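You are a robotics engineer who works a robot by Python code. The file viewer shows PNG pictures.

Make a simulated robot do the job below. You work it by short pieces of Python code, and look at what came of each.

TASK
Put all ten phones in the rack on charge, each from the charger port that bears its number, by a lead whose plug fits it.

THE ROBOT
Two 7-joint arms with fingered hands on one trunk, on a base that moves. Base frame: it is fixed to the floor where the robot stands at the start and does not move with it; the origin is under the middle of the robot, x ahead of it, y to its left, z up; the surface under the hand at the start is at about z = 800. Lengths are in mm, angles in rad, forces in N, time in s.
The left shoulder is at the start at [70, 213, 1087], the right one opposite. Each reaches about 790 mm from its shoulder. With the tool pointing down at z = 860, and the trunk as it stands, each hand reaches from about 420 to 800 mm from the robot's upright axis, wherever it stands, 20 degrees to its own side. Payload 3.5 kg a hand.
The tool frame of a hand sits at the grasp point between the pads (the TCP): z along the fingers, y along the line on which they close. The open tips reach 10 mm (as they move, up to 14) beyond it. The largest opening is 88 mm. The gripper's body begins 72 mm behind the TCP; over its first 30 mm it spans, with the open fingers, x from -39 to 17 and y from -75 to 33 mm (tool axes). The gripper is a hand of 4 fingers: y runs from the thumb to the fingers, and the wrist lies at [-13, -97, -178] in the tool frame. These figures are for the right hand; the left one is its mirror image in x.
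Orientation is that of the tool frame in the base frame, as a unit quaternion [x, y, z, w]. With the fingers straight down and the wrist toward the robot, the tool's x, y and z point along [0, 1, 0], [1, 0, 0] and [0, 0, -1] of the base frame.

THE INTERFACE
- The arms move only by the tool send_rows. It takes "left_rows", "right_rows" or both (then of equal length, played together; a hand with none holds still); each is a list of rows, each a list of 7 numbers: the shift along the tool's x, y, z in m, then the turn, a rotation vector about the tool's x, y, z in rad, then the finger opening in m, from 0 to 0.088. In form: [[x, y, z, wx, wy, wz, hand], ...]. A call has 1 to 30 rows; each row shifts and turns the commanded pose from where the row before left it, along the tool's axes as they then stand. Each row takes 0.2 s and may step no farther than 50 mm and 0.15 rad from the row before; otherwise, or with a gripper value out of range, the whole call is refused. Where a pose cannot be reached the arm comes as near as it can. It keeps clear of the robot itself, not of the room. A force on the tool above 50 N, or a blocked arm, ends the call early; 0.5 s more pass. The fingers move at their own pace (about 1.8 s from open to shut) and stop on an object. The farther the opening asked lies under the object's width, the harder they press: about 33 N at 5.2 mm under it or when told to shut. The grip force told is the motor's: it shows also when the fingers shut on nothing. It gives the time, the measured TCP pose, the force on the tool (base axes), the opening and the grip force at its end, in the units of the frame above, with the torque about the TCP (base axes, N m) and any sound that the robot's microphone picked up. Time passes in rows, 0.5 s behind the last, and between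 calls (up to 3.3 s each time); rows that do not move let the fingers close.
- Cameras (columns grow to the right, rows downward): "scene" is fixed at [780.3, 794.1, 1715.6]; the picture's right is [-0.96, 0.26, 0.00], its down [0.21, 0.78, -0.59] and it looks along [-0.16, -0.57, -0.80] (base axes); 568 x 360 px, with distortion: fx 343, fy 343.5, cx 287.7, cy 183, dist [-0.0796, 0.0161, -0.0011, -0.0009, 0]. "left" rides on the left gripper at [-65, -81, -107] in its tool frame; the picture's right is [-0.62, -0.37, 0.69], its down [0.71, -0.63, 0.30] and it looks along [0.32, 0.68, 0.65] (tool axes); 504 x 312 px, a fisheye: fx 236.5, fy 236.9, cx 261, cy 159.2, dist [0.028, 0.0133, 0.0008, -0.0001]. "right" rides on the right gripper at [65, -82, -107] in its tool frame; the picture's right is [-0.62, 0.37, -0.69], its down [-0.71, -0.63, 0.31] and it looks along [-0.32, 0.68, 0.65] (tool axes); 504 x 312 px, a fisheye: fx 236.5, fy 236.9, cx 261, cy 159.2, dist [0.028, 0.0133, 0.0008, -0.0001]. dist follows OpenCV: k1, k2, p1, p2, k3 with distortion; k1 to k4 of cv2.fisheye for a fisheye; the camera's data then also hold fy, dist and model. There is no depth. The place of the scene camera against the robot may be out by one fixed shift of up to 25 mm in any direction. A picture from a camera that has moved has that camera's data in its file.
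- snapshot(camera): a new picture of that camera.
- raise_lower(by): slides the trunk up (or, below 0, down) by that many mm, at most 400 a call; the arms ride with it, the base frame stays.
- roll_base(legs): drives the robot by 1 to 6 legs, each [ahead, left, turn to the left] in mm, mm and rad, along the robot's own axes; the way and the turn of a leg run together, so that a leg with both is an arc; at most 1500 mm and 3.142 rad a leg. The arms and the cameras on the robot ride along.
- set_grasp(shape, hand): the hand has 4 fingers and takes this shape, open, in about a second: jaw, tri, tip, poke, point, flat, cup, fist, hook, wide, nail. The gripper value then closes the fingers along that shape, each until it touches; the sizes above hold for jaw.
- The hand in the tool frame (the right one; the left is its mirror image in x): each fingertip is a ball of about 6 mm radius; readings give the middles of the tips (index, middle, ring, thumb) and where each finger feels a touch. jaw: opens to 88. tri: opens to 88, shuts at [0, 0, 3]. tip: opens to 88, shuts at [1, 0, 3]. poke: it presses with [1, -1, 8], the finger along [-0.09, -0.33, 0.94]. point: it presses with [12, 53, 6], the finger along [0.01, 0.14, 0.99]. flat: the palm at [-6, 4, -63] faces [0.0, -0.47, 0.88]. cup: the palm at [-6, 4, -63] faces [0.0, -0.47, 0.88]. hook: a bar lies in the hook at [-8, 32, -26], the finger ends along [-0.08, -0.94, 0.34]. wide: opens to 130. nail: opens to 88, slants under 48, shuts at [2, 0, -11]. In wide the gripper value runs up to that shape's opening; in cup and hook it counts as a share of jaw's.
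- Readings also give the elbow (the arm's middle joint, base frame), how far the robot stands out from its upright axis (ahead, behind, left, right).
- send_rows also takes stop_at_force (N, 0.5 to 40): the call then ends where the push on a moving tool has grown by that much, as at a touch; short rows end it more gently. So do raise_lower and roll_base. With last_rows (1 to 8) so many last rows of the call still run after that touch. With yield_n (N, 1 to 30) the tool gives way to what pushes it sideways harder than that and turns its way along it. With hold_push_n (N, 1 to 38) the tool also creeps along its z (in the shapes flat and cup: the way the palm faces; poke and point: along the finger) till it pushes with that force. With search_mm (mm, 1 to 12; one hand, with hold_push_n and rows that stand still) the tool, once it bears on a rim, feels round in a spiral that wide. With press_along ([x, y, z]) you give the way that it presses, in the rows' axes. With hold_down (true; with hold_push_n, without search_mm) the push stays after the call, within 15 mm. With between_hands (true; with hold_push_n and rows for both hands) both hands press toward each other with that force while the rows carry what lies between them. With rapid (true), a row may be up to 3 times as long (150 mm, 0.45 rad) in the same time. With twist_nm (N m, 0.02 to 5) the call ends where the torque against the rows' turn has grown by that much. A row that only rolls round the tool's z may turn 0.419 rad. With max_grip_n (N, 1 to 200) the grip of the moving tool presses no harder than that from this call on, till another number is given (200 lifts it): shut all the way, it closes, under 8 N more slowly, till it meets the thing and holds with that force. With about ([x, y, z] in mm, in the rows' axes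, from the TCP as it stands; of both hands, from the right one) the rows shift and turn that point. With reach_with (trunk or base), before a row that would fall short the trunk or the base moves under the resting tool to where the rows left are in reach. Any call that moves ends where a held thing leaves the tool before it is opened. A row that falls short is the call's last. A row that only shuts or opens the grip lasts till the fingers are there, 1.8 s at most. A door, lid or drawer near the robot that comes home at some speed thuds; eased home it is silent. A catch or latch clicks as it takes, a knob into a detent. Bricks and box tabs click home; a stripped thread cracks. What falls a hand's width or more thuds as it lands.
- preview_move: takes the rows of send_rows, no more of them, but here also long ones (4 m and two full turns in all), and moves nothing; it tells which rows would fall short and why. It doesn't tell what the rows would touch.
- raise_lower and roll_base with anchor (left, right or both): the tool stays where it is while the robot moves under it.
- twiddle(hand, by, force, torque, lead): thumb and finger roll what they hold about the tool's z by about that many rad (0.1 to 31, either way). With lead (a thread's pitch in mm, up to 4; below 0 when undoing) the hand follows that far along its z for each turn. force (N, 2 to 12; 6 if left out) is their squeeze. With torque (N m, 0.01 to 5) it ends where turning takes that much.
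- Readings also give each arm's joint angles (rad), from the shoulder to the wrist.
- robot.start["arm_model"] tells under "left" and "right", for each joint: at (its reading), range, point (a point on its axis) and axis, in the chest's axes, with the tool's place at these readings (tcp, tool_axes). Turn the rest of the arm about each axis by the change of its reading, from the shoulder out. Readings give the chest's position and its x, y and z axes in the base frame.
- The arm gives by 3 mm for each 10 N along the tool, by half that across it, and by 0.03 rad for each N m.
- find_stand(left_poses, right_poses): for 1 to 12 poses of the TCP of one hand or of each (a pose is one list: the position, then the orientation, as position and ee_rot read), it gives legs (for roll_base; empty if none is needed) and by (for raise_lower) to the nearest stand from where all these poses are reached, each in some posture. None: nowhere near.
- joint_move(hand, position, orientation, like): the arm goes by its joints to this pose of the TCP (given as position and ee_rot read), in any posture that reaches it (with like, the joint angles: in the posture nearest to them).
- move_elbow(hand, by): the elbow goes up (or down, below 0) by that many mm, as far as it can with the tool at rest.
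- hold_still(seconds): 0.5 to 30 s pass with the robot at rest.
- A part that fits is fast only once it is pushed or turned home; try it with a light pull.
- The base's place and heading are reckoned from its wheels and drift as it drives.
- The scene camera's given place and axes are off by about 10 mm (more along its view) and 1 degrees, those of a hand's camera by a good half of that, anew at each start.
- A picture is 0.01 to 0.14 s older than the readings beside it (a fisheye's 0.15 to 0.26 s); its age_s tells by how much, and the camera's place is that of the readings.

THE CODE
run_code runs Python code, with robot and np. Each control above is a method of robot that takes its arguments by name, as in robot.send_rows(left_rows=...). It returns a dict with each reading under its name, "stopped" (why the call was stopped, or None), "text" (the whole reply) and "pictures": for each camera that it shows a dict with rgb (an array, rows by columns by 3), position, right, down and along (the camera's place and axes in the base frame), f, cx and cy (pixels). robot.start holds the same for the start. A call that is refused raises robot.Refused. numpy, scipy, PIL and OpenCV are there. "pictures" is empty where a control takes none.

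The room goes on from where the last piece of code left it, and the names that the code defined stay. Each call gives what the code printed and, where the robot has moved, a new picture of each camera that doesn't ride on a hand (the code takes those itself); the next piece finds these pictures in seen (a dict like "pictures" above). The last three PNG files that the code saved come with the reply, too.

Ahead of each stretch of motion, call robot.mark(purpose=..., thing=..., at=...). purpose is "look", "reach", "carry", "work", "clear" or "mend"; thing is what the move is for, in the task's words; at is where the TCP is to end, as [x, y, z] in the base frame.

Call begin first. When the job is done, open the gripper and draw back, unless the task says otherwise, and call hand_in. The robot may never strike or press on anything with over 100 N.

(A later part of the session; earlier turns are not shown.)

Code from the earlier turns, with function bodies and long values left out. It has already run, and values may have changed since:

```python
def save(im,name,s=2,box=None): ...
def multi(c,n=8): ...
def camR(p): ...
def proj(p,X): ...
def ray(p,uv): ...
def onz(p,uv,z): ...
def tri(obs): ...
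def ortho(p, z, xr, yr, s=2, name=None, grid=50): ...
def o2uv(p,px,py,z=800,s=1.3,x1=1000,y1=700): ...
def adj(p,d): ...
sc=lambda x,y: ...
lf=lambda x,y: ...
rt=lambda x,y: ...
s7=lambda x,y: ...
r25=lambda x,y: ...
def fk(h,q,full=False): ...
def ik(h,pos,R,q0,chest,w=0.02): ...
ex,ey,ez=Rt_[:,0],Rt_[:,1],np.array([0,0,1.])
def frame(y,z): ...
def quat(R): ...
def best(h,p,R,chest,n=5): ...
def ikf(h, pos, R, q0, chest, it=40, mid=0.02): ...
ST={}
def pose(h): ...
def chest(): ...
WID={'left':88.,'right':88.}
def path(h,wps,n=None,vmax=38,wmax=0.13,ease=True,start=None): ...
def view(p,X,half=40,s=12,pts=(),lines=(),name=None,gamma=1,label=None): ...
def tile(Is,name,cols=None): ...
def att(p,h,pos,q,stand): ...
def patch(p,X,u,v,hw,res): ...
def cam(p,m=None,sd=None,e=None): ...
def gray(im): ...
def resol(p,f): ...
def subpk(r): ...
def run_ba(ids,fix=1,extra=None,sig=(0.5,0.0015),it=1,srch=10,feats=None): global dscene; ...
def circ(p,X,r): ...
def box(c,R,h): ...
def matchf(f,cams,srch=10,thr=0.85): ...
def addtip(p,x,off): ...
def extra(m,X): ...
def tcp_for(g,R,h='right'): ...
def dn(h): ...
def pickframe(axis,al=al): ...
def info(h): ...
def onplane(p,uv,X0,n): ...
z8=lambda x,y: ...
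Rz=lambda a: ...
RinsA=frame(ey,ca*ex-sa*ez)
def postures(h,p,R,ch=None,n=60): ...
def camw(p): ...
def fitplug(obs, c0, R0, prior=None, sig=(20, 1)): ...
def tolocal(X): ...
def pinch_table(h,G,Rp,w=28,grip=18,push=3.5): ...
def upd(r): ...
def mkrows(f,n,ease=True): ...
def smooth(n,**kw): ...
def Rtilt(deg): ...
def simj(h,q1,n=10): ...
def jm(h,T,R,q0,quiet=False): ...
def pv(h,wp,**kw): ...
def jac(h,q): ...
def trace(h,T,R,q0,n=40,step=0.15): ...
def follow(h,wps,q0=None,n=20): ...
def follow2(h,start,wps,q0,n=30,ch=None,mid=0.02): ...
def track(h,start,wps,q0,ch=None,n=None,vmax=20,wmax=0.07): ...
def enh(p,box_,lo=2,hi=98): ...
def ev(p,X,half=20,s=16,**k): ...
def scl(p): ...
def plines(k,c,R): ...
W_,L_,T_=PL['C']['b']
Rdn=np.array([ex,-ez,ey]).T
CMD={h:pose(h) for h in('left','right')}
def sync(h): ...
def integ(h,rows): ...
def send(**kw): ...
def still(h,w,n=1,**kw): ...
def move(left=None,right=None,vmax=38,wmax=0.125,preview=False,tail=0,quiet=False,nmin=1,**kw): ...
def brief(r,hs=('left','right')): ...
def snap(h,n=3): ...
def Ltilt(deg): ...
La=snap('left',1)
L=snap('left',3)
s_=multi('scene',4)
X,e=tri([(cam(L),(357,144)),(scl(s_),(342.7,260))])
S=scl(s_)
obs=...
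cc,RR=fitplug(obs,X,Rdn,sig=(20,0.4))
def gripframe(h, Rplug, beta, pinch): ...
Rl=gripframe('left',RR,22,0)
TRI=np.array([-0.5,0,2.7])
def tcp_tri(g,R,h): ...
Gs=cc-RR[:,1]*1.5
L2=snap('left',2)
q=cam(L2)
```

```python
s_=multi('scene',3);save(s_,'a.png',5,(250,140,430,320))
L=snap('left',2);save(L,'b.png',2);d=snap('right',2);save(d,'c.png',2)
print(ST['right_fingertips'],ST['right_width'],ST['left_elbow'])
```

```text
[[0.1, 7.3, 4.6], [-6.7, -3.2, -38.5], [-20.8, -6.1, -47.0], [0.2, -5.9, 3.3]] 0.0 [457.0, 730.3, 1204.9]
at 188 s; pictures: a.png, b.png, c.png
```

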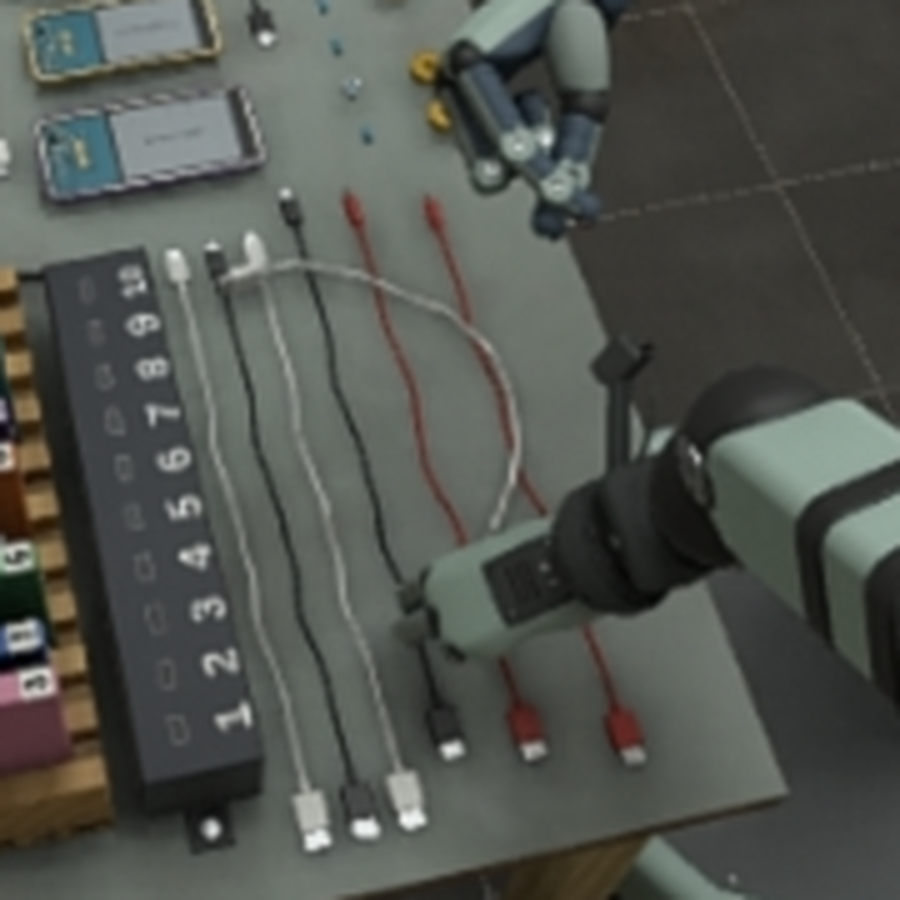

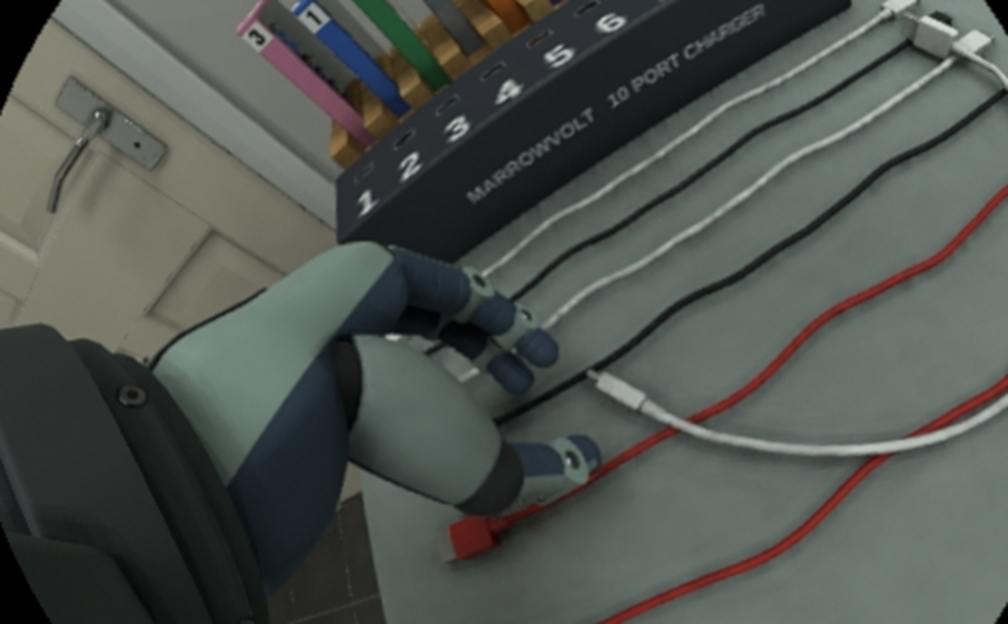

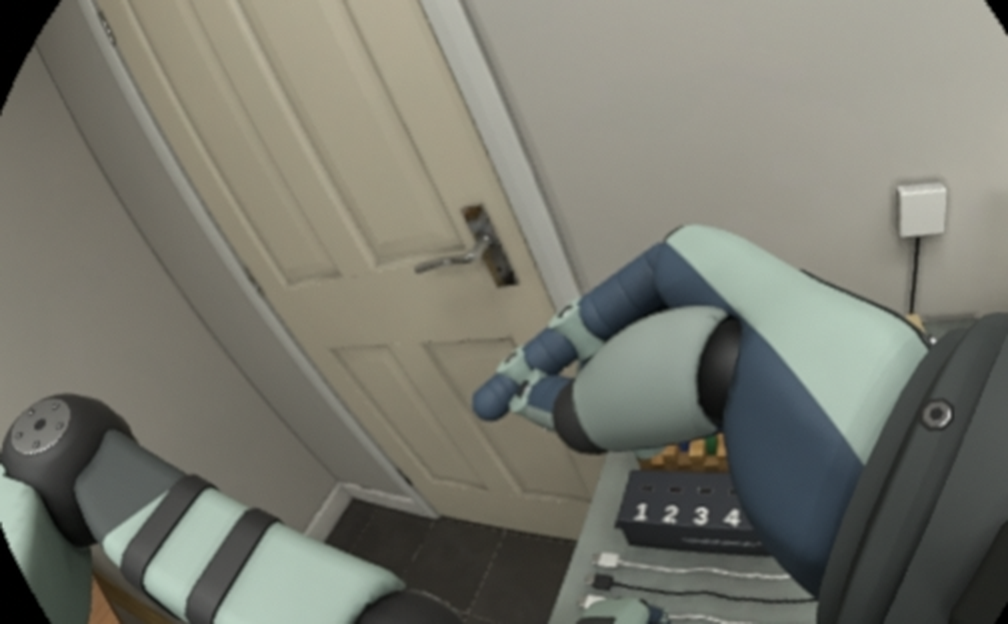

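```python
robot.mark(purpose='mend',thing='white lead, USB plug',at=[612,240,900])
for h in CMD: sync(h)
X,e=tri([(cam(L),(467,18)),(scl(s_),(250+240/5-.4,140+273/5-.4))]);print(X,e)
RA=frame(ey,-ez)
wp=[([570,350,1050],Rz(.5)@Rtilt(30),40),([590,250,900],RA,34)]
o=track('right',CMD['right'],wp+[([612,240,812],RA,30),([600,400,1000],RinsA,0),([600,450,1170],frame(ey,ex*.9-.4*ez),0)],ST['right_joint angles']);print(o[::8].round(2))
r=upd(robot.set_grasp(shape='tri',hand='right'));WID['right']=88
move(right=wp,left=([555,570,880],Ltilt(14),28),tail=2)
d=snap('right',3);save(d,'a.png',2);ortho(cam(d),808,(570,680),(190,290),7,'b.png',grid=10)
```

```text
[612.854 235.611 811.971] [array([ 0.6, -0.4]), array([-0.1,  0.2])]
[[ 2.51  0.48  0.86  2.3   0.02  0.54  0.6   0.    0.21]
 [ 2.51  0.62  0.65  2.2   0.01  0.05 -0.    0.    0.31]
 [ 2.46  0.59  0.48  2.07  0.01 -0.21 -0.58  0.    0.45]
 [ 2.3   0.54  0.35  1.9  -0.13 -0.42 -1.2   0.    0.62]
 [ 2.08  0.44  0.25  1.69 -0.23 -0.52 -1.67  0.    0.82]
 [ 2.15  0.37  0.29  1.91 -0.24 -0.07 -1.78  0.    0.6 ]
 [ 2.43  0.15  0.52  2.23 -0.1   0.54 -1.7   0.01  0.29]
 [ 2.82  0.06  0.72  2.23  0.13  0.52 -1.44  0.    0.14]]
t 192.9 stopped=None
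 left p=[554.4, 571.8, 881.9] F=[-0.39, 0.26, -0.34] w=26.7 g=0.1 q=[ 1.95  0.98  0.81  2.3   0.56  0.6  -0.53]
 right p=[589.1, 251.2, 900.7] F=[0.08, 0.07, -0.14] w=35.2 g=0.1 q=[ 2.2   0.45  0.22  1.78 -0.23 -0.52 -1.63]
  err left [-0.6  1.8  1.9] [-0.2  0.1 -0.1]
  err right [-0.9  1.2  0.7] [ 0.3 -0.  -0.2]
at 193 s; pictures: scene, a.png, b.png
```

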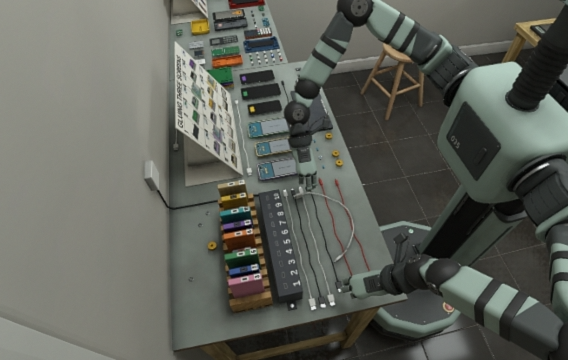

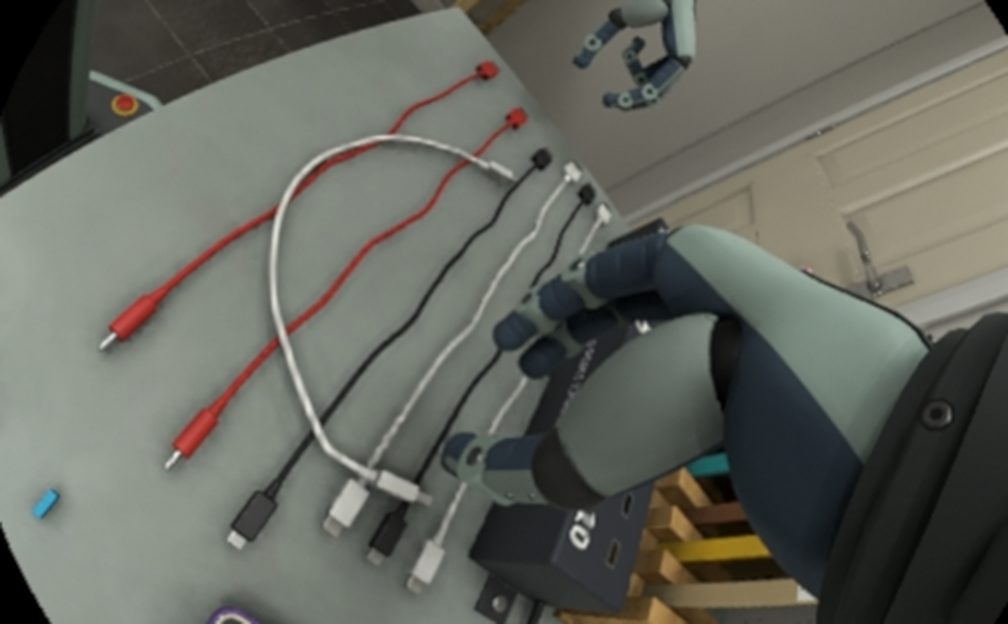

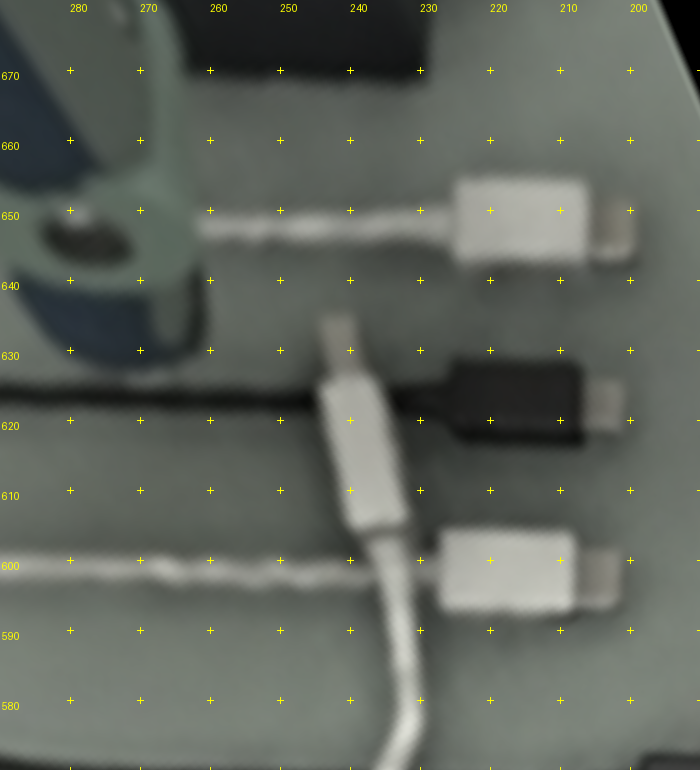

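```python
G=onz(cam(d),proj(cam(d),np.array([616,238.3,808.])),817.5);print(G);G[2]=812.5
RA2=frame([-0.23,0.97,0],-ez)
move(right=[(tcp_tri(G+[0,0,22],RA2,'right'),RA2,21),(tcp_tri(G,RA2,'right'),RA2,21)],vmax=16,tail=1)
d1=snap('right',2)
r=still('right',0,6,max_grip_n=14);brief(r,['right']);print(ST['right_fingertips'])
d2=snap('right',2)
tile([ev(x,(246,200),35,10) for x in (d1,d2)],'a.png')
```

```text
[611.552 234.947 817.5  ]
t 194.7 stopped=None
 right p=[609.5, 235.0, 814.6] F=[1.2, -0.3, -0.7] w=20.4 g=0.1 q=[ 1.86  0.36  0.22  1.4  -0.35 -0.74 -1.83]
  err right [-1.6  0.2 -0.6] [ 0.1  0.2 -0.1]
t 196.7 stopped=None
 right p=[609.0, 234.9, 814.7] F=[-0.04, 0.11, 0.46] w=4.5 g=14.0 q=[ 1.86  0.36  0.22  1.4  -0.35 -0.74 -1.83]
   touch [[6.8, 3.9, 5.0], [-7.2, 4.8, 2.6], None, [-0.5, -3.4, 2.4]]
[[7.4, 6.7, 2.8], [-7.6, 8.6, 2.8], [-20.3, -6.0, -51.8], [-0.2, -6.6, 2.0]]
at 197 s; pictures: scene, a.png
```

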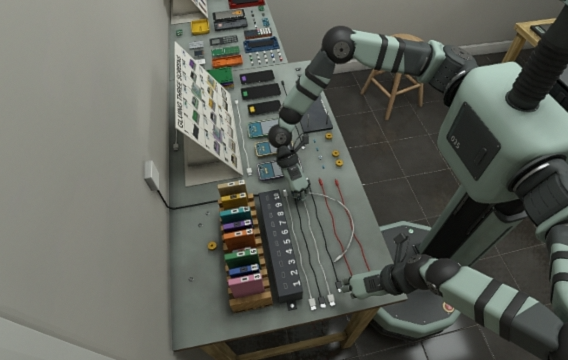

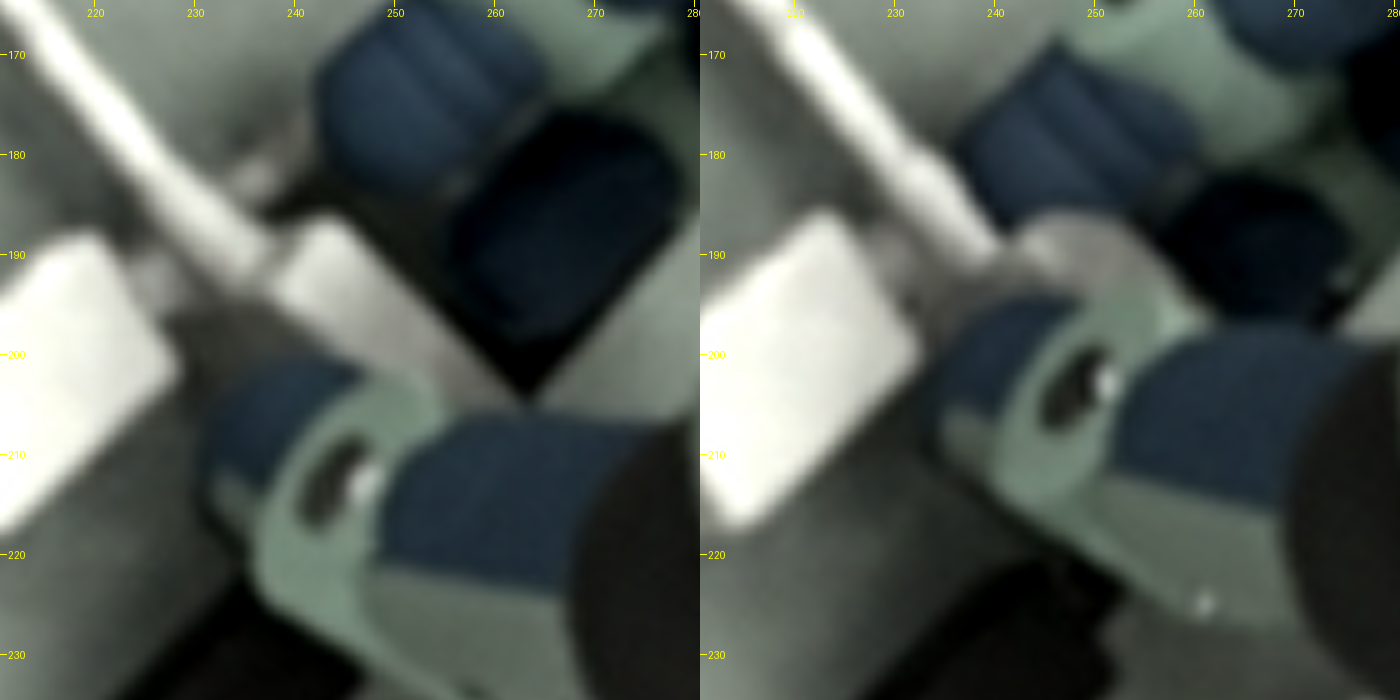

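```python
robot.mark(purpose='carry',thing='white lead',at=[590,470,1175])
p=CMD['right'][0];Rhang=frame(ey,.85*ex-.53*ez)
wp=[(p+[-3,3,25],RA2,0),([590,330,960],frame(ey,.3*ex-ez),0),([590,450,1120],frame(ey,.7*ex-.7*ez),0),([590,465,1180],Rhang,0)]
o=track('right',CMD['right'],wp,ST['right_joint angles']);print(o[::8].round(2),o[-1].round(2))
if 'every' in pv('right',wp):
    smooth(28,right=wp)
    r=upd(robot.hold_still(seconds=4))
    La=snap('left',1);L=snap('left',1);s_=multi('scene',1);d2=snap('right',1)
    save(L,'a.png',2);tile([view(s_,(335,250),30,10),ev(d2,(246,200),30,10)],'b.png')
```

```text
[[ 1.85  0.35  0.23  1.38 -0.34 -0.75 -1.83  0.    0.76]
 [ 2.31  0.33  0.29  1.94 -0.23 -0.24 -1.66  0.    0.57]
 [ 2.65  0.16  0.51  2.14 -0.1   0.09 -1.44  0.    0.32]
 [ 2.95 -0.01  0.71  2.13  0.07  0.28 -1.29  3.89  0.02]] [ 2.95 -0.01  0.71  2.13  0.07  0.28 -1.29  3.89  0.02]
t 202.8 stopped=None
 right p=[590.4, 467.0, 1180.0] F=[0.2, 0.3, -0.4] w=4.4 g=9.8 q=[ 2.77  0.18  0.95  2.14  0.38  0.3  -1.39]
   touch [[7.2, 5.1, 3.4], [-7.1, 3.5, 2.4], None, [-1.2, -3.3, 1.9]]
  err right [0.4 2.  0. ] [-0.1  0.3 -0.2]
at 207 s; pictures: scene, a.png, b.png
```

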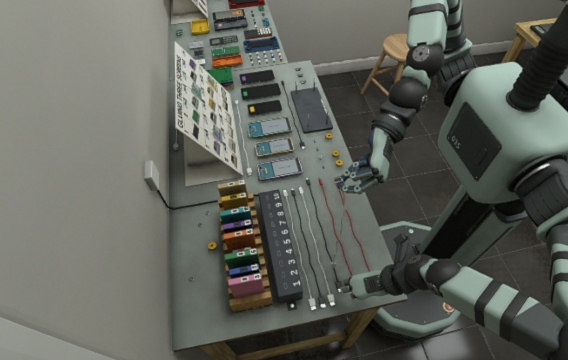

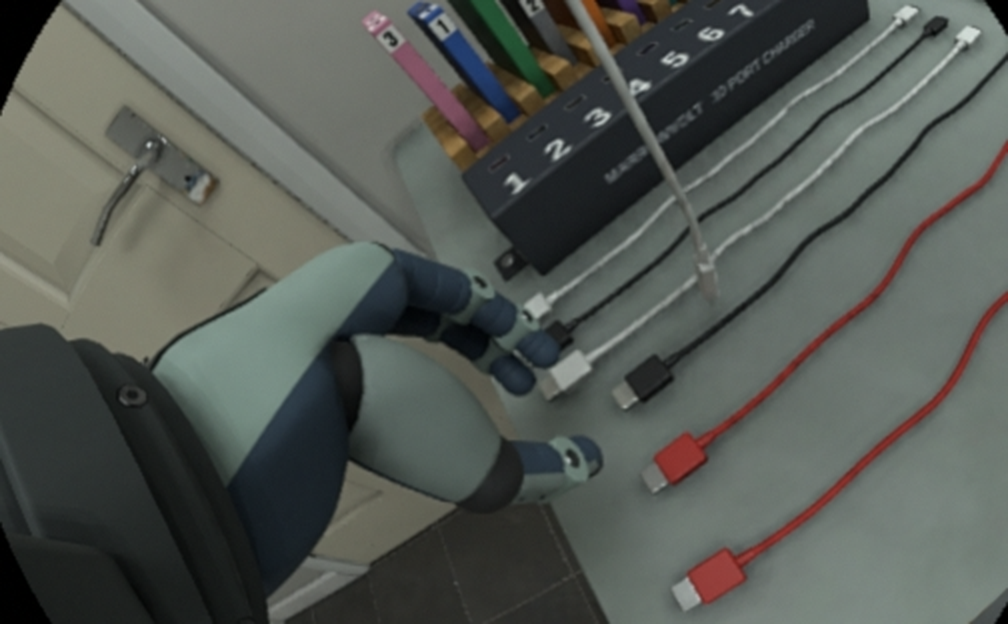

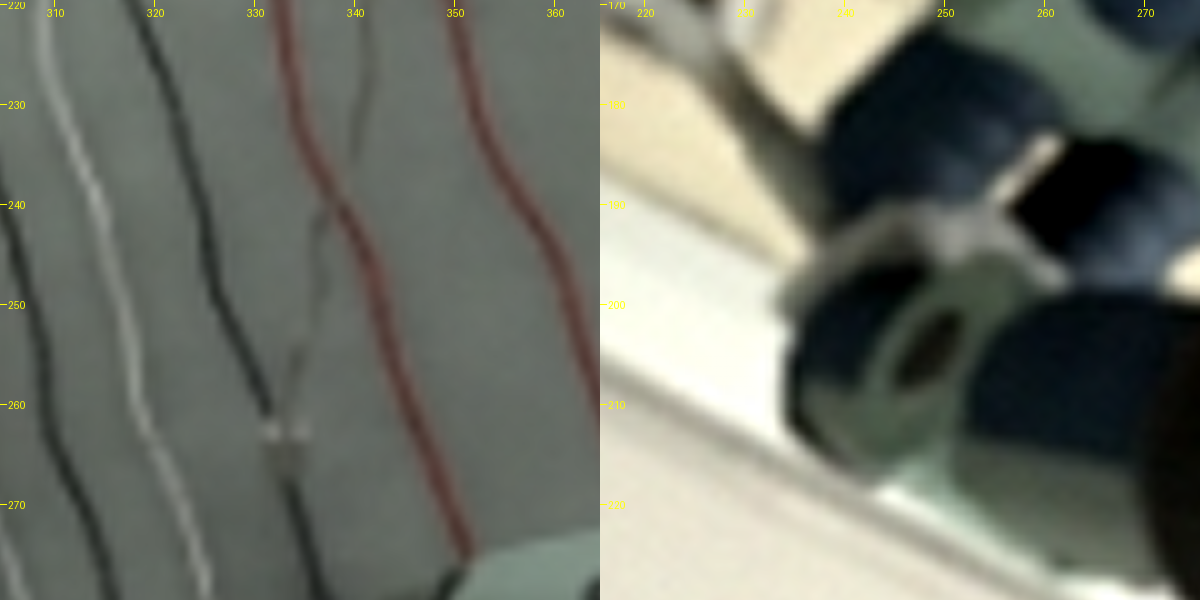

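```python
La=snap('left',1);L=snap('left',2);s_=multi('scene',3)
X,e=tri([(cam(L),(354,141)),(scl(s_),(333,264.5))]);print(X,e)
tile([ev(La,(354,141),20,12),ev(L,(354,141),20,12),ev(s_,(333,263),10,24)],'a.png')
```

```text
[582.6   491.843 834.335] [array([ 0.1, -0.2]), array([0. , 0.1])]
at 207 s; pictures: a.png
```

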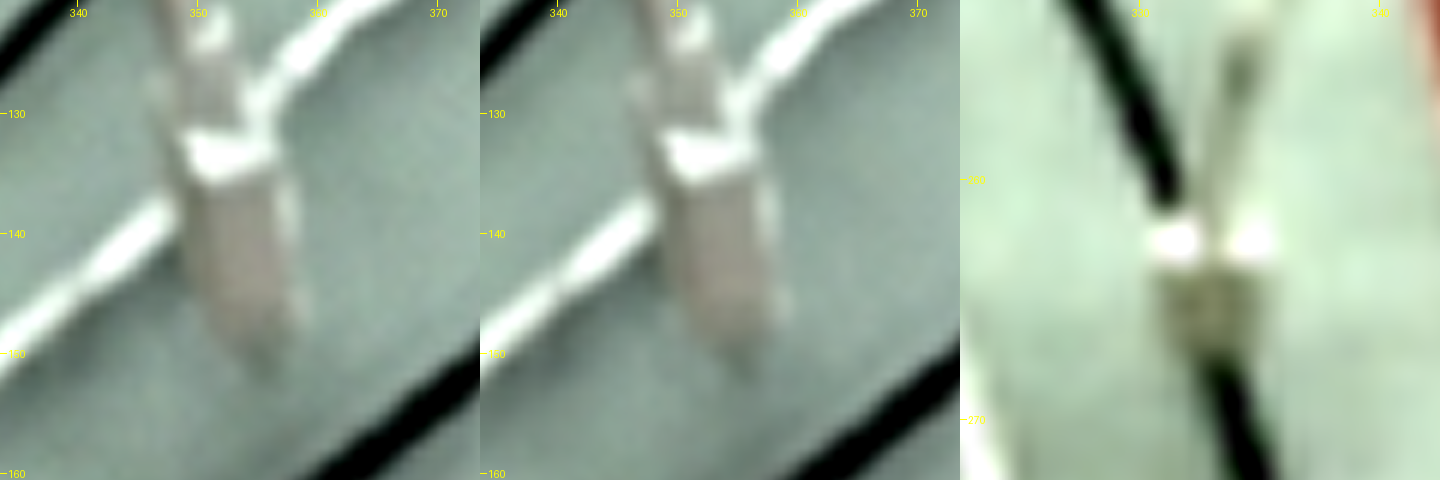

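```python
q=cam(L);S=scl(s_)
obs=[(q,(W_,-L_,T_),(346.3,127)),(q,(-W_,-L_,T_),(350.7,136.2)),(q,(-W_,-L_,-T_),(356.5,134.2)),(q,(-W_,L_,-T_),(358.8,147.7)),(q,(-W_,L_,T_),(353,150.2)),(S,(W_,-L_,0),(330.6,262.6)),(S,(-W_,-L_,0),(335.4,262.6)),(S,(0,L_+6.7,0),(332.6,268))]
cc,RR=fitplug(obs,X,Rdn,sig=(20,0.4));print(cc,RR)
Rl=gripframe('left',RR,24,0);print(Rl)
Gs=cc-RR[:,1]*1.5
robot.mark(purpose='reach',thing='white lead, phone plug',at=Gs.tolist())
move(left=[(tcp_tri(Gs+Rl[:,0]*35,Rl,'left'),Rl,27),(tcp_tri(Gs,Rl,'left'),Rl,27)],vmax=14,tail=2)
L2=snap('left',2);print(ST['left_fingertips'])
q=cam(L2);t,R=L2['tcp']
tile([ev(q,Gs,30,12,lines=plines('C',cc,RR))],'a.png')
```

```text
res px [-0.5  0.  -0.5  0.2  0.9 -0.2  0.4  0.3 -0.6  0.1 -0.1 -0.5 -0.5 -0.2 -0.2 -0.8]
[584.026 491.419 837.444] [[ 0.935 -0.016  0.355]
 [-0.347  0.167  0.923]
 [-0.074 -0.986  0.15 ]]
[[ 0.317  0.935 -0.159]
 [ 0.911 -0.347 -0.223]
 [-0.264 -0.074 -0.962]]
t 209.7 stopped=None
 left p=[584.4, 490.9, 841.6] F=[-0.1, -0.37, -0.2] w=26.3 g=0.1 q=[ 1.78  0.68  0.88  1.99  0.42  0.34 -0.72]
  err left [ 0.1 -0.4 -0.1] [-0.1 -0.1 -0.1]
[[-6.9, 19.0, 3.6], [7.4, 18.7, 4.2], [21.0, -6.6, -45.6], [0.2, -19.9, 2.5]]
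at 210 s; pictures: scene, a.png
```

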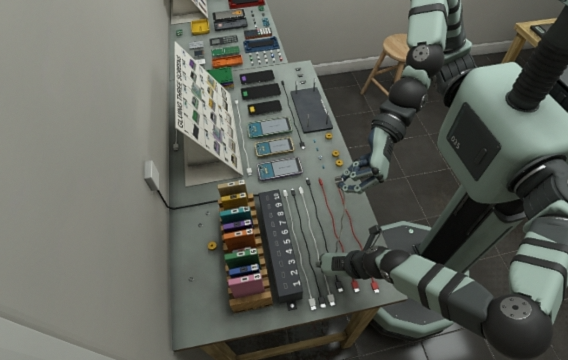

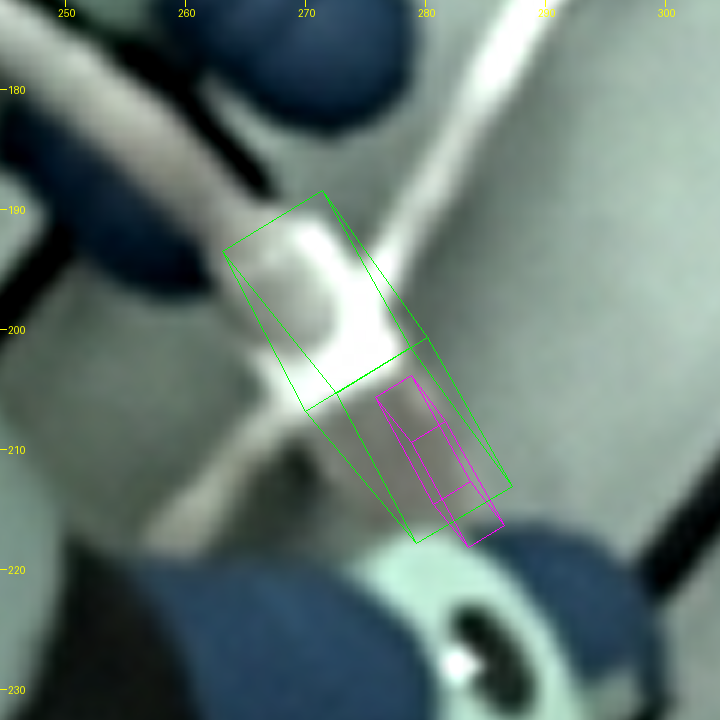

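```python
r=still('left',0,6,max_grip_n=14);brief(r);print(ST['left_fingertips'])
L3=snap('left',2);s_=multi('scene',2)
tile([ev(cam(L3),(275,200),30,12),ev(s_,(325,262),20,18)],'a.png')
```

```text
t 212.0 stopped=None
 left p=[584.4, 491.0, 841.5] F=[0.05, 0.09, -0.05] w=3.8 g=11.7 q=[ 1.78  0.69  0.88  1.99  0.42  0.34 -0.72]
   touch [[-2.8, -0.4, 1.3], [6.5, 6.6, 2.9], None, [-0.1, -4.3, 2.1]]
 right p=[589.4, 464.9, 1179.8] F=[-0.06, -0.08, -0.26] w=5.6 g=9.4 q=[ 2.77  0.18  0.95  2.14  0.38  0.29 -1.39]
   touch [[6.8, 4.8, 4.4], [-6.8, 3.7, 2.8], None, [-2.8, -3.2, 2.0]]
[[-6.6, 1.6, 2.2], [7.9, 10.6, 3.9], [20.5, -6.0, -52.0], [-1.4, -7.2, 1.1]]
at 212 s; pictures: scene, a.png
```

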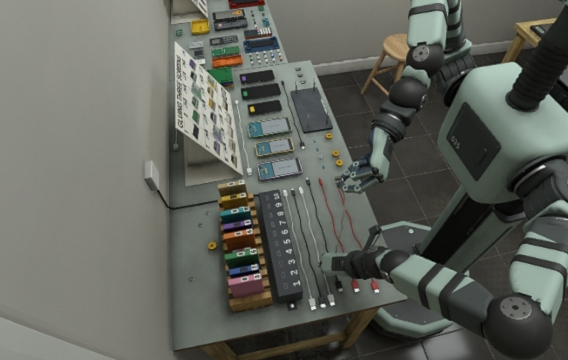

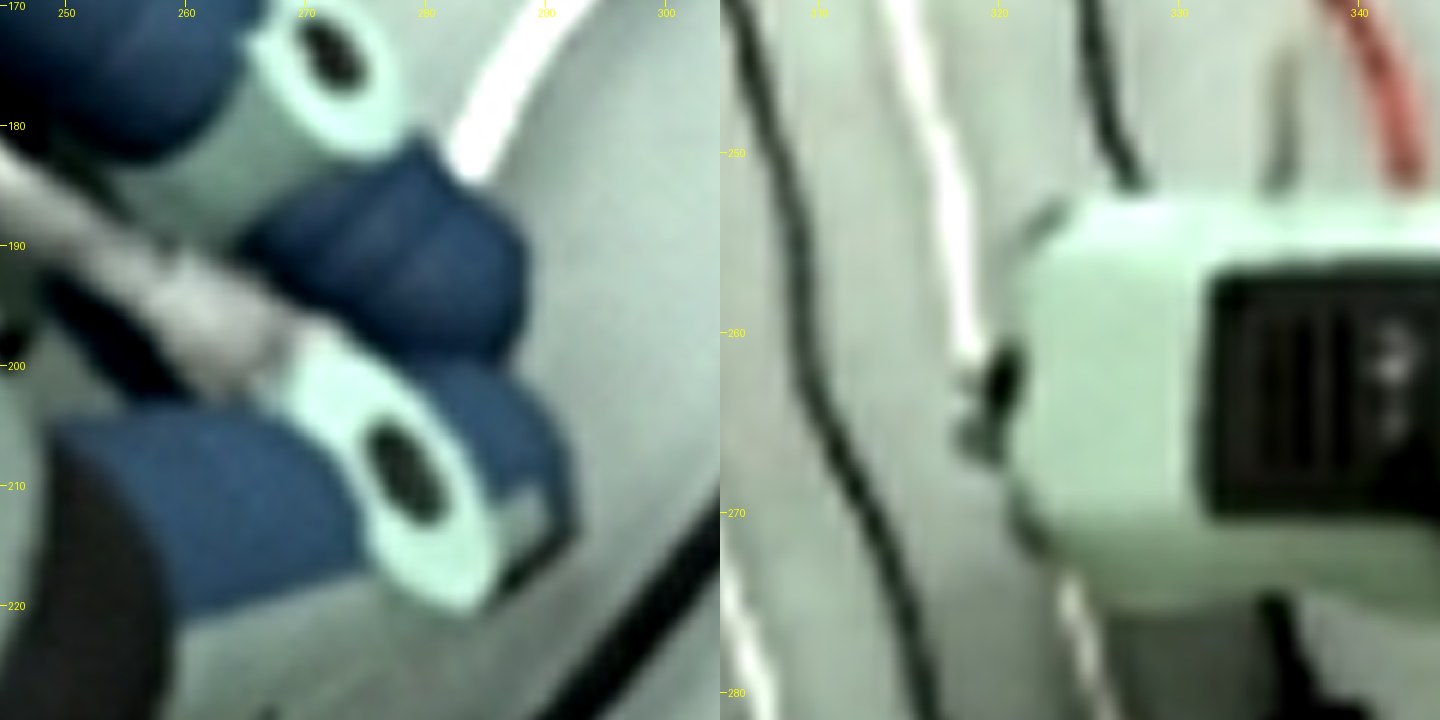

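```python
def Fframe(h,kind,b=22):
    b=np.radians(b);s=1 if h=='left' else -1
    if kind==1: return frame(s*ey,np.sin(b)*ex-np.cos(b)*ez)
    if kind==2: return frame(-s*ey,-np.sin(b)*ex-np.cos(b)*ez)
    return frame(ex,-s*np.sin(b)*ey-np.cos(b)*ez)
seeds=[np.array(q) for q in ([2.0,0.3,0.7,1.5,0.3,0,0],[2.0,-0.1,0.6,1.5,1,0,1.6],[1.2,0.2,1.8,1.2,-.3,1.2,0],[2.0,0.3,0.5,1.2,0,-0.5,-1.6])]
def reach(h,T,R,ch,sd=seeds):
    o=[ikf(h,T,R,q,ch,it=25) for q in sd];o=[x for x in o if x[1]<2]
    return max(o,key=lambda x:x[2]) if o else None
print('left hand, phone y=400; rows base x, cols base y - phone y')
for kind in (1,2,0):
  for cz in (1100,1200):
    for cx in (125,200,270):
        s=''
        for dy in (-400,-300,-200,-100,0,100):
            o=reach('left',[811,400,965],Fframe('left',kind),(np.array([cx,400+dy,cz]),np.eye(3)))
            s+='  ---- ' if o is None else '  %.2f '%o[2]
        print(kind,cz,cx,s)
o=reach('left',[811,400,965],Fframe('left',1),(np.array([125,200,1170]),np.eye(3)));print(o)
```

```text
left hand, phone y=400; rows base x, cols base y - phone y
1 1100 125   0.51   0.35   0.12   0.16   ----   ---- 
1 1100 200   0.59   0.45   0.27   ----   ----   ---- 
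1 1100 270   0.47   0.39   0.33   0.09   ----   ---- 
1 1200 125   0.53   0.35   0.23   0.25   ----   ---- 
1 1200 200   0.63   0.47   0.30   0.02   0.05   ---- 
1 1200 270   0.62   0.46   0.33   0.09   ----   ---- 
2 1100 125   ----   ----   ----   ----   ----   ---- 
2 1100 200   ----   ----   ----   ----   ----   ---- 
2 1100 270   ----   0.13   0.40   0.54   0.45   ---- 
2 1200 125   ----   ----   ----   ----   ----   ---- 
2 1200 200   ----   ----   ----   ----   ----   ---- 
2 1200 270   ----   0.22   0.52   0.62   0.42   ---- 
0 1100 125   0.25   0.89   0.90   0.73   0.49   0.12 
0 1100 200   0.75   0.71   0.75   0.81   0.66   0.38 
0 1100 270   0.41   0.45   0.56   0.60   0.70   0.45 
0 1200 125   ----   0.85   0.92   0.74   0.55   0.12 
0 1200 200   1.02   0.97   0.98   0.92   0.67   0.46 
0 1200 270   0.72   0.75   0.64   0.62   0.72   0.44 
(array([ 1.139,  0.13 ,  2.309,  0.946, -0.285,  1.784, -1.38 ]), np.float64(3.667858766962002e-11), np.float64(0.2234929130670016))
at 212 s; pictures: none, as the robot has not moved
```

```python
robot.mark(purpose='carry',thing='white lead',at=[620,430,900])
F2r=Fframe('right',2)
wl=[([585,580,930],Rl,0),([580,535,1060],Rl,0)]
wr=[([615,360,1050],frame(ey,.3*ex-ez),0),([620,430,900],F2r,0)]
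print(pv('left',wl),pv('right',wr))
print(track('right',CMD['right'],wr,ST['right_joint angles'])[-1].round(2),track('left',CMD['left'],wl,ST['left_joint angles'])[-1].round(2))
smooth(20,left=wl,right=wr);print(ST['left_fingertips'])
s_=multi('scene',2);save(s_,'a.png',5,(250,130,430,300))
d=snap('right',2);save(d,'b.png',2);L3=snap('left',2);save(L3,'c.png',2)
```

```text
every row is in reach every row is in reach
[ 1.76  0.1   0.8   1.08  0.15 -0.97 -1.33  0.02  0.5 ] [ 2.37  0.87  1.02  2.09  0.83 -0.17 -0.52  0.    0.42]
t 216.5 stopped=None
 left p=[580.8, 536.2, 1060.6] F=[-0.1, 1.2, 0.0] w=3.1 g=13.9 q=[ 2.37  0.88  1.04  2.1   0.84 -0.17 -0.52]
   touch [[-3.3, 0.2, 1.3], [5.0, 8.0, 3.5], None, [0.6, -3.0, 1.4]]
 right p=[618.0, 431.0, 898.6] F=[0.7, -0.3, 0.5] w=5.6 g=10.0 q=[ 1.77  0.12  0.81  1.12  0.17 -0.94 -1.34]
   touch [[7.2, 5.5, 3.8], [-6.7, 4.2, 2.0], None, [-2.2, -2.9, 2.0]]
  err left [0.8 1.2 0.6] [-0.1 -0.1 -0.1]
  err right [-2.   1.  -1.4] [-0.   0.3 -0.3]
[[-6.1, 1.6, 1.6], [6.8, 10.7, 4.6], [21.1, -4.4, -54.7], [-1.9, -6.1, 0.7]]
at 216 s; pictures: scene, a.png, b.png, c.png
```

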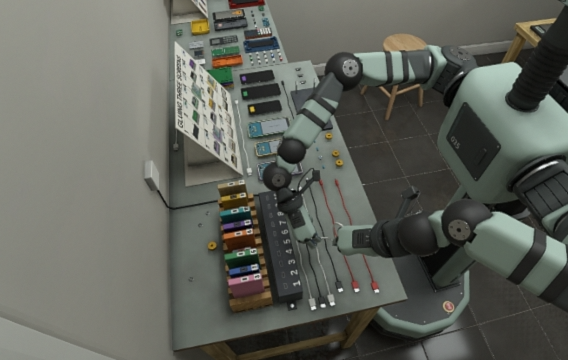

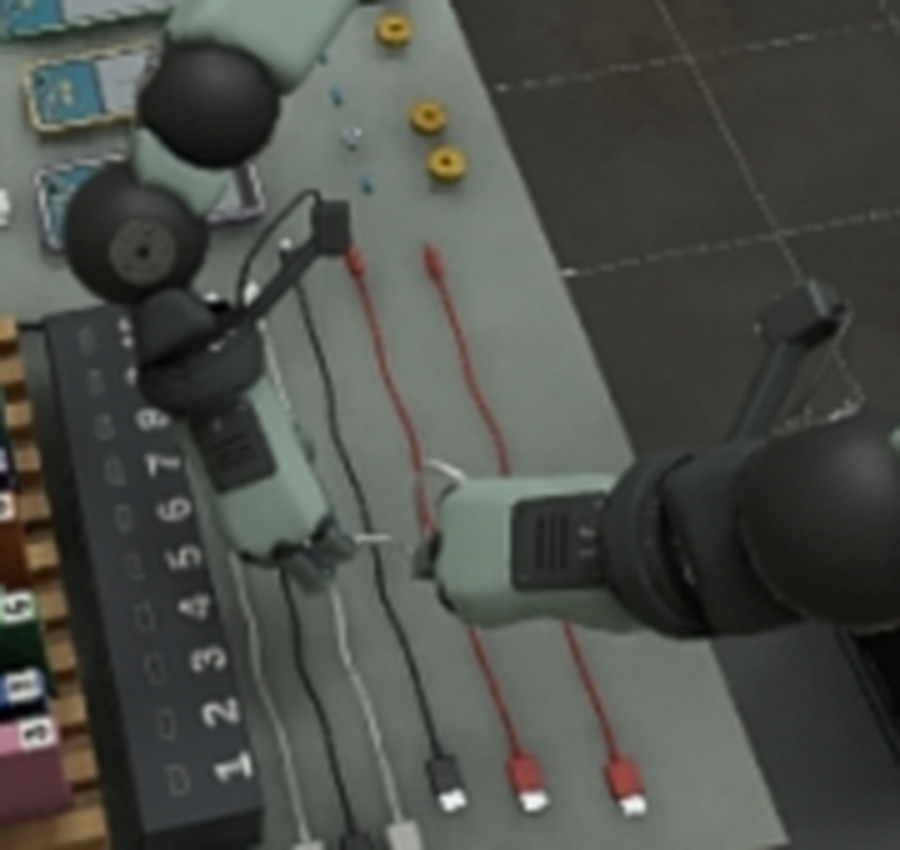

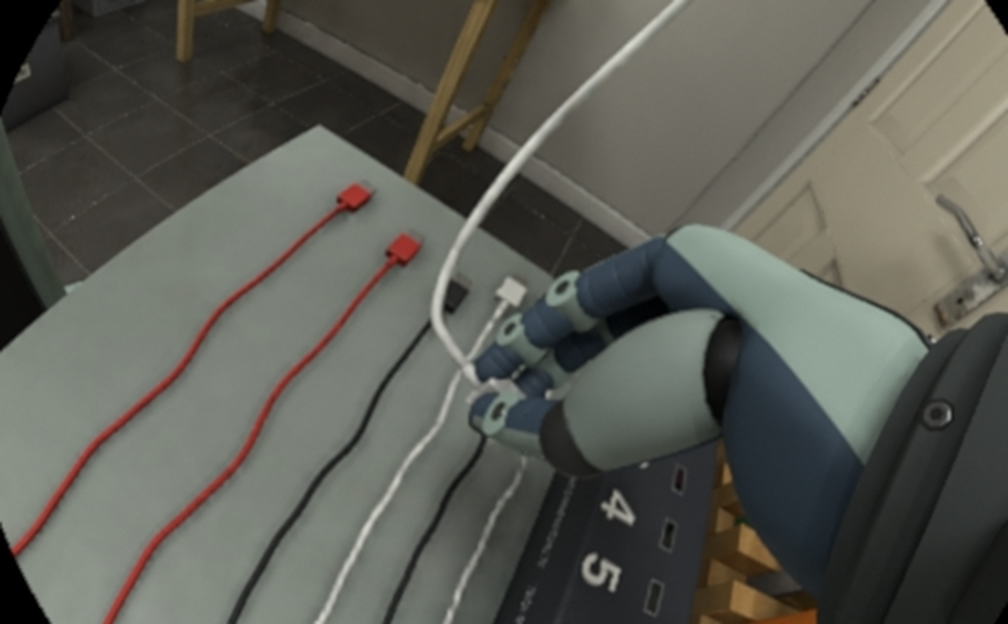

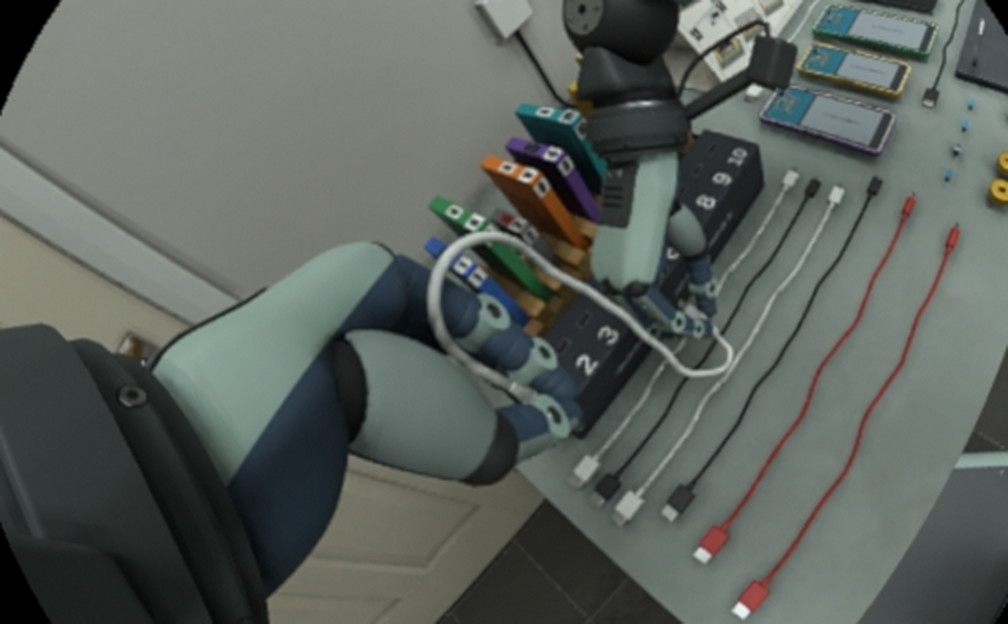

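```python
dports=d
ortho(cam(d),862,(690,740),(380,480),10,'c.png',grid=10)
robot.mark(purpose='reach',thing='white lead, USB plug',at=[590,440,870])
r=still('right',30,5)
r=upd(robot.hold_still(seconds=5));brief(r,['left'])
da=snap('right',1);d=snap('right',1);L3=snap('left',1);s_=multi('scene',1);save(d,'a.png',2);tile([view(L3,(350,165),40,8),view(s_,(330,245),32,10)],'b.png')
```

```text
t 224.1 stopped=None
 left p=[580.9, 536.1, 1060.4] F=[0.0, 0.05, -0.32] w=3.1 g=13.8 q=[ 2.37  0.88  1.04  2.1   0.84 -0.17 -0.52]
   touch [[-3.0, 0.6, 0.8], [4.1, 8.2, 3.8], None, [0.9, -1.7, 2.1]]
at 224 s; pictures: scene, c.png, a.png, b.png
```

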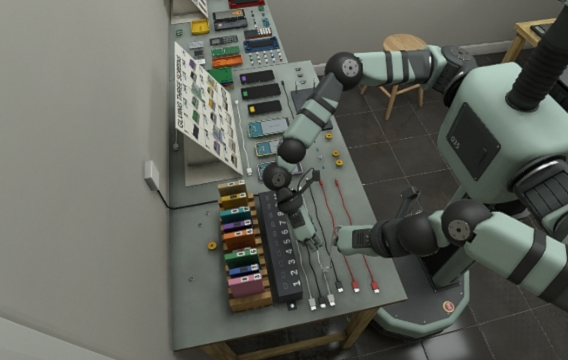

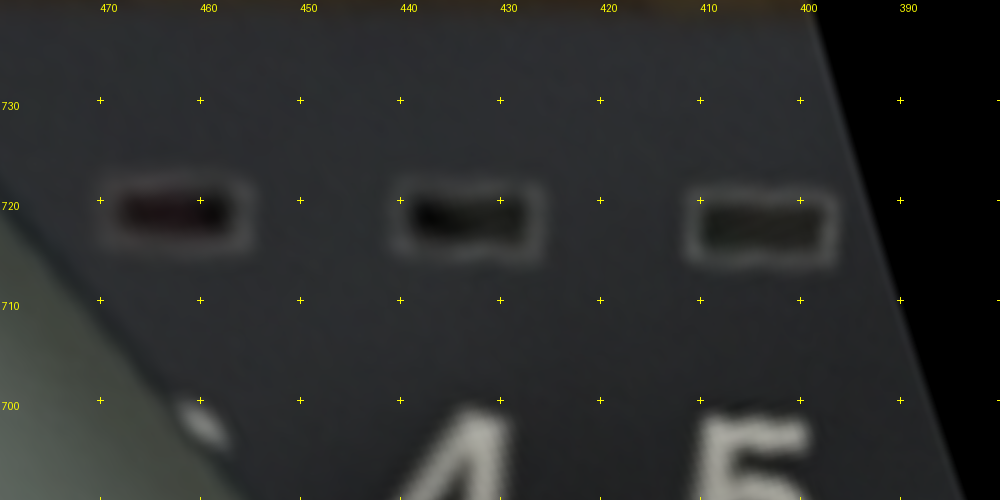

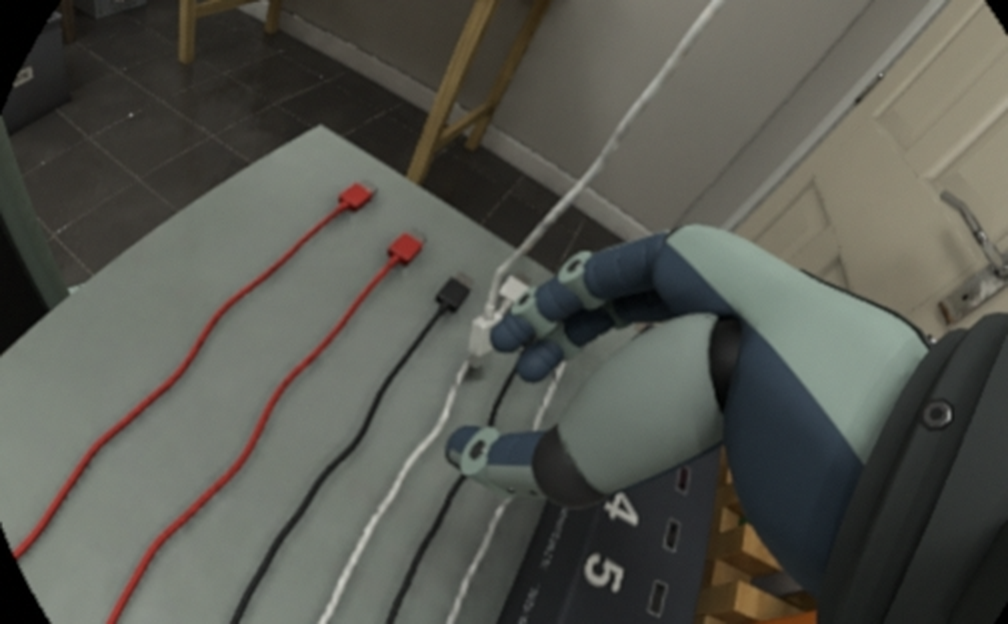

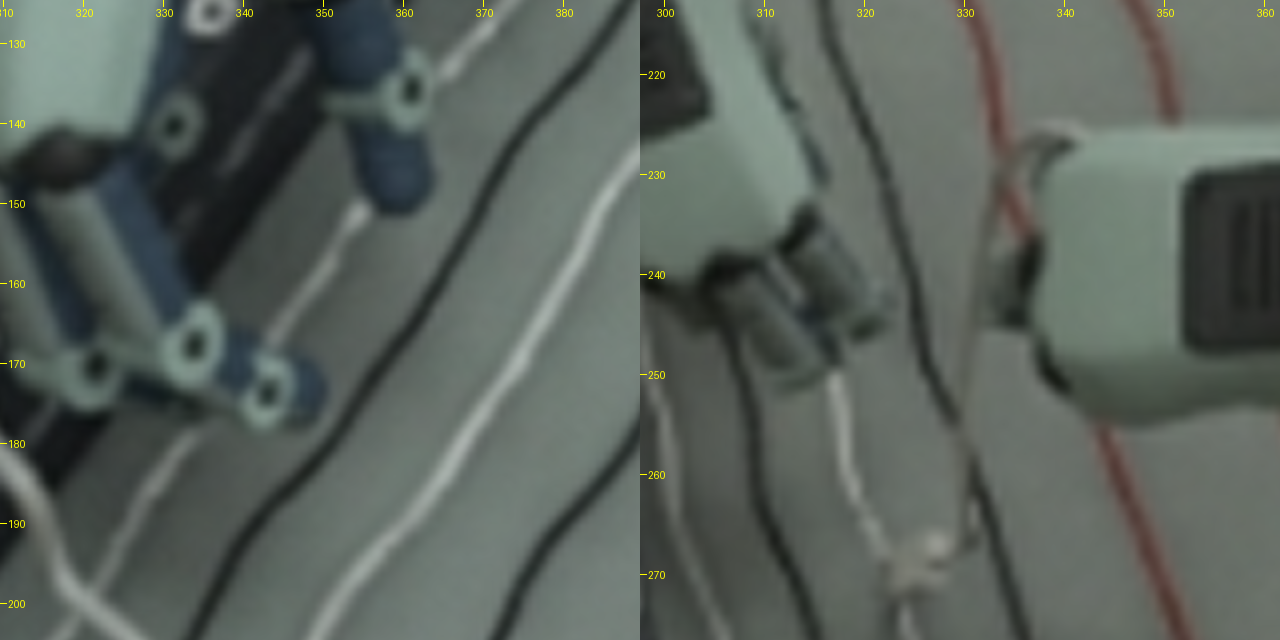

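```python
X,e=tri([(cam(d),(241,170)),(scl(s_),(325.5,269))]);print(X,e,proj(cam(L3),X))
tile([ev(da,(243,168),22,11),ev(d,(243,168),22,11),ev(cam(L3),X,22,11)],'a.png');save(L3,'b.png',2)
```

```text
[607.696 497.429 831.773] [array([-1.5, -1.6]), array([-0.8,  0.1])] [338.382 216.134]
at 224 s; pictures: a.png, b.png
```

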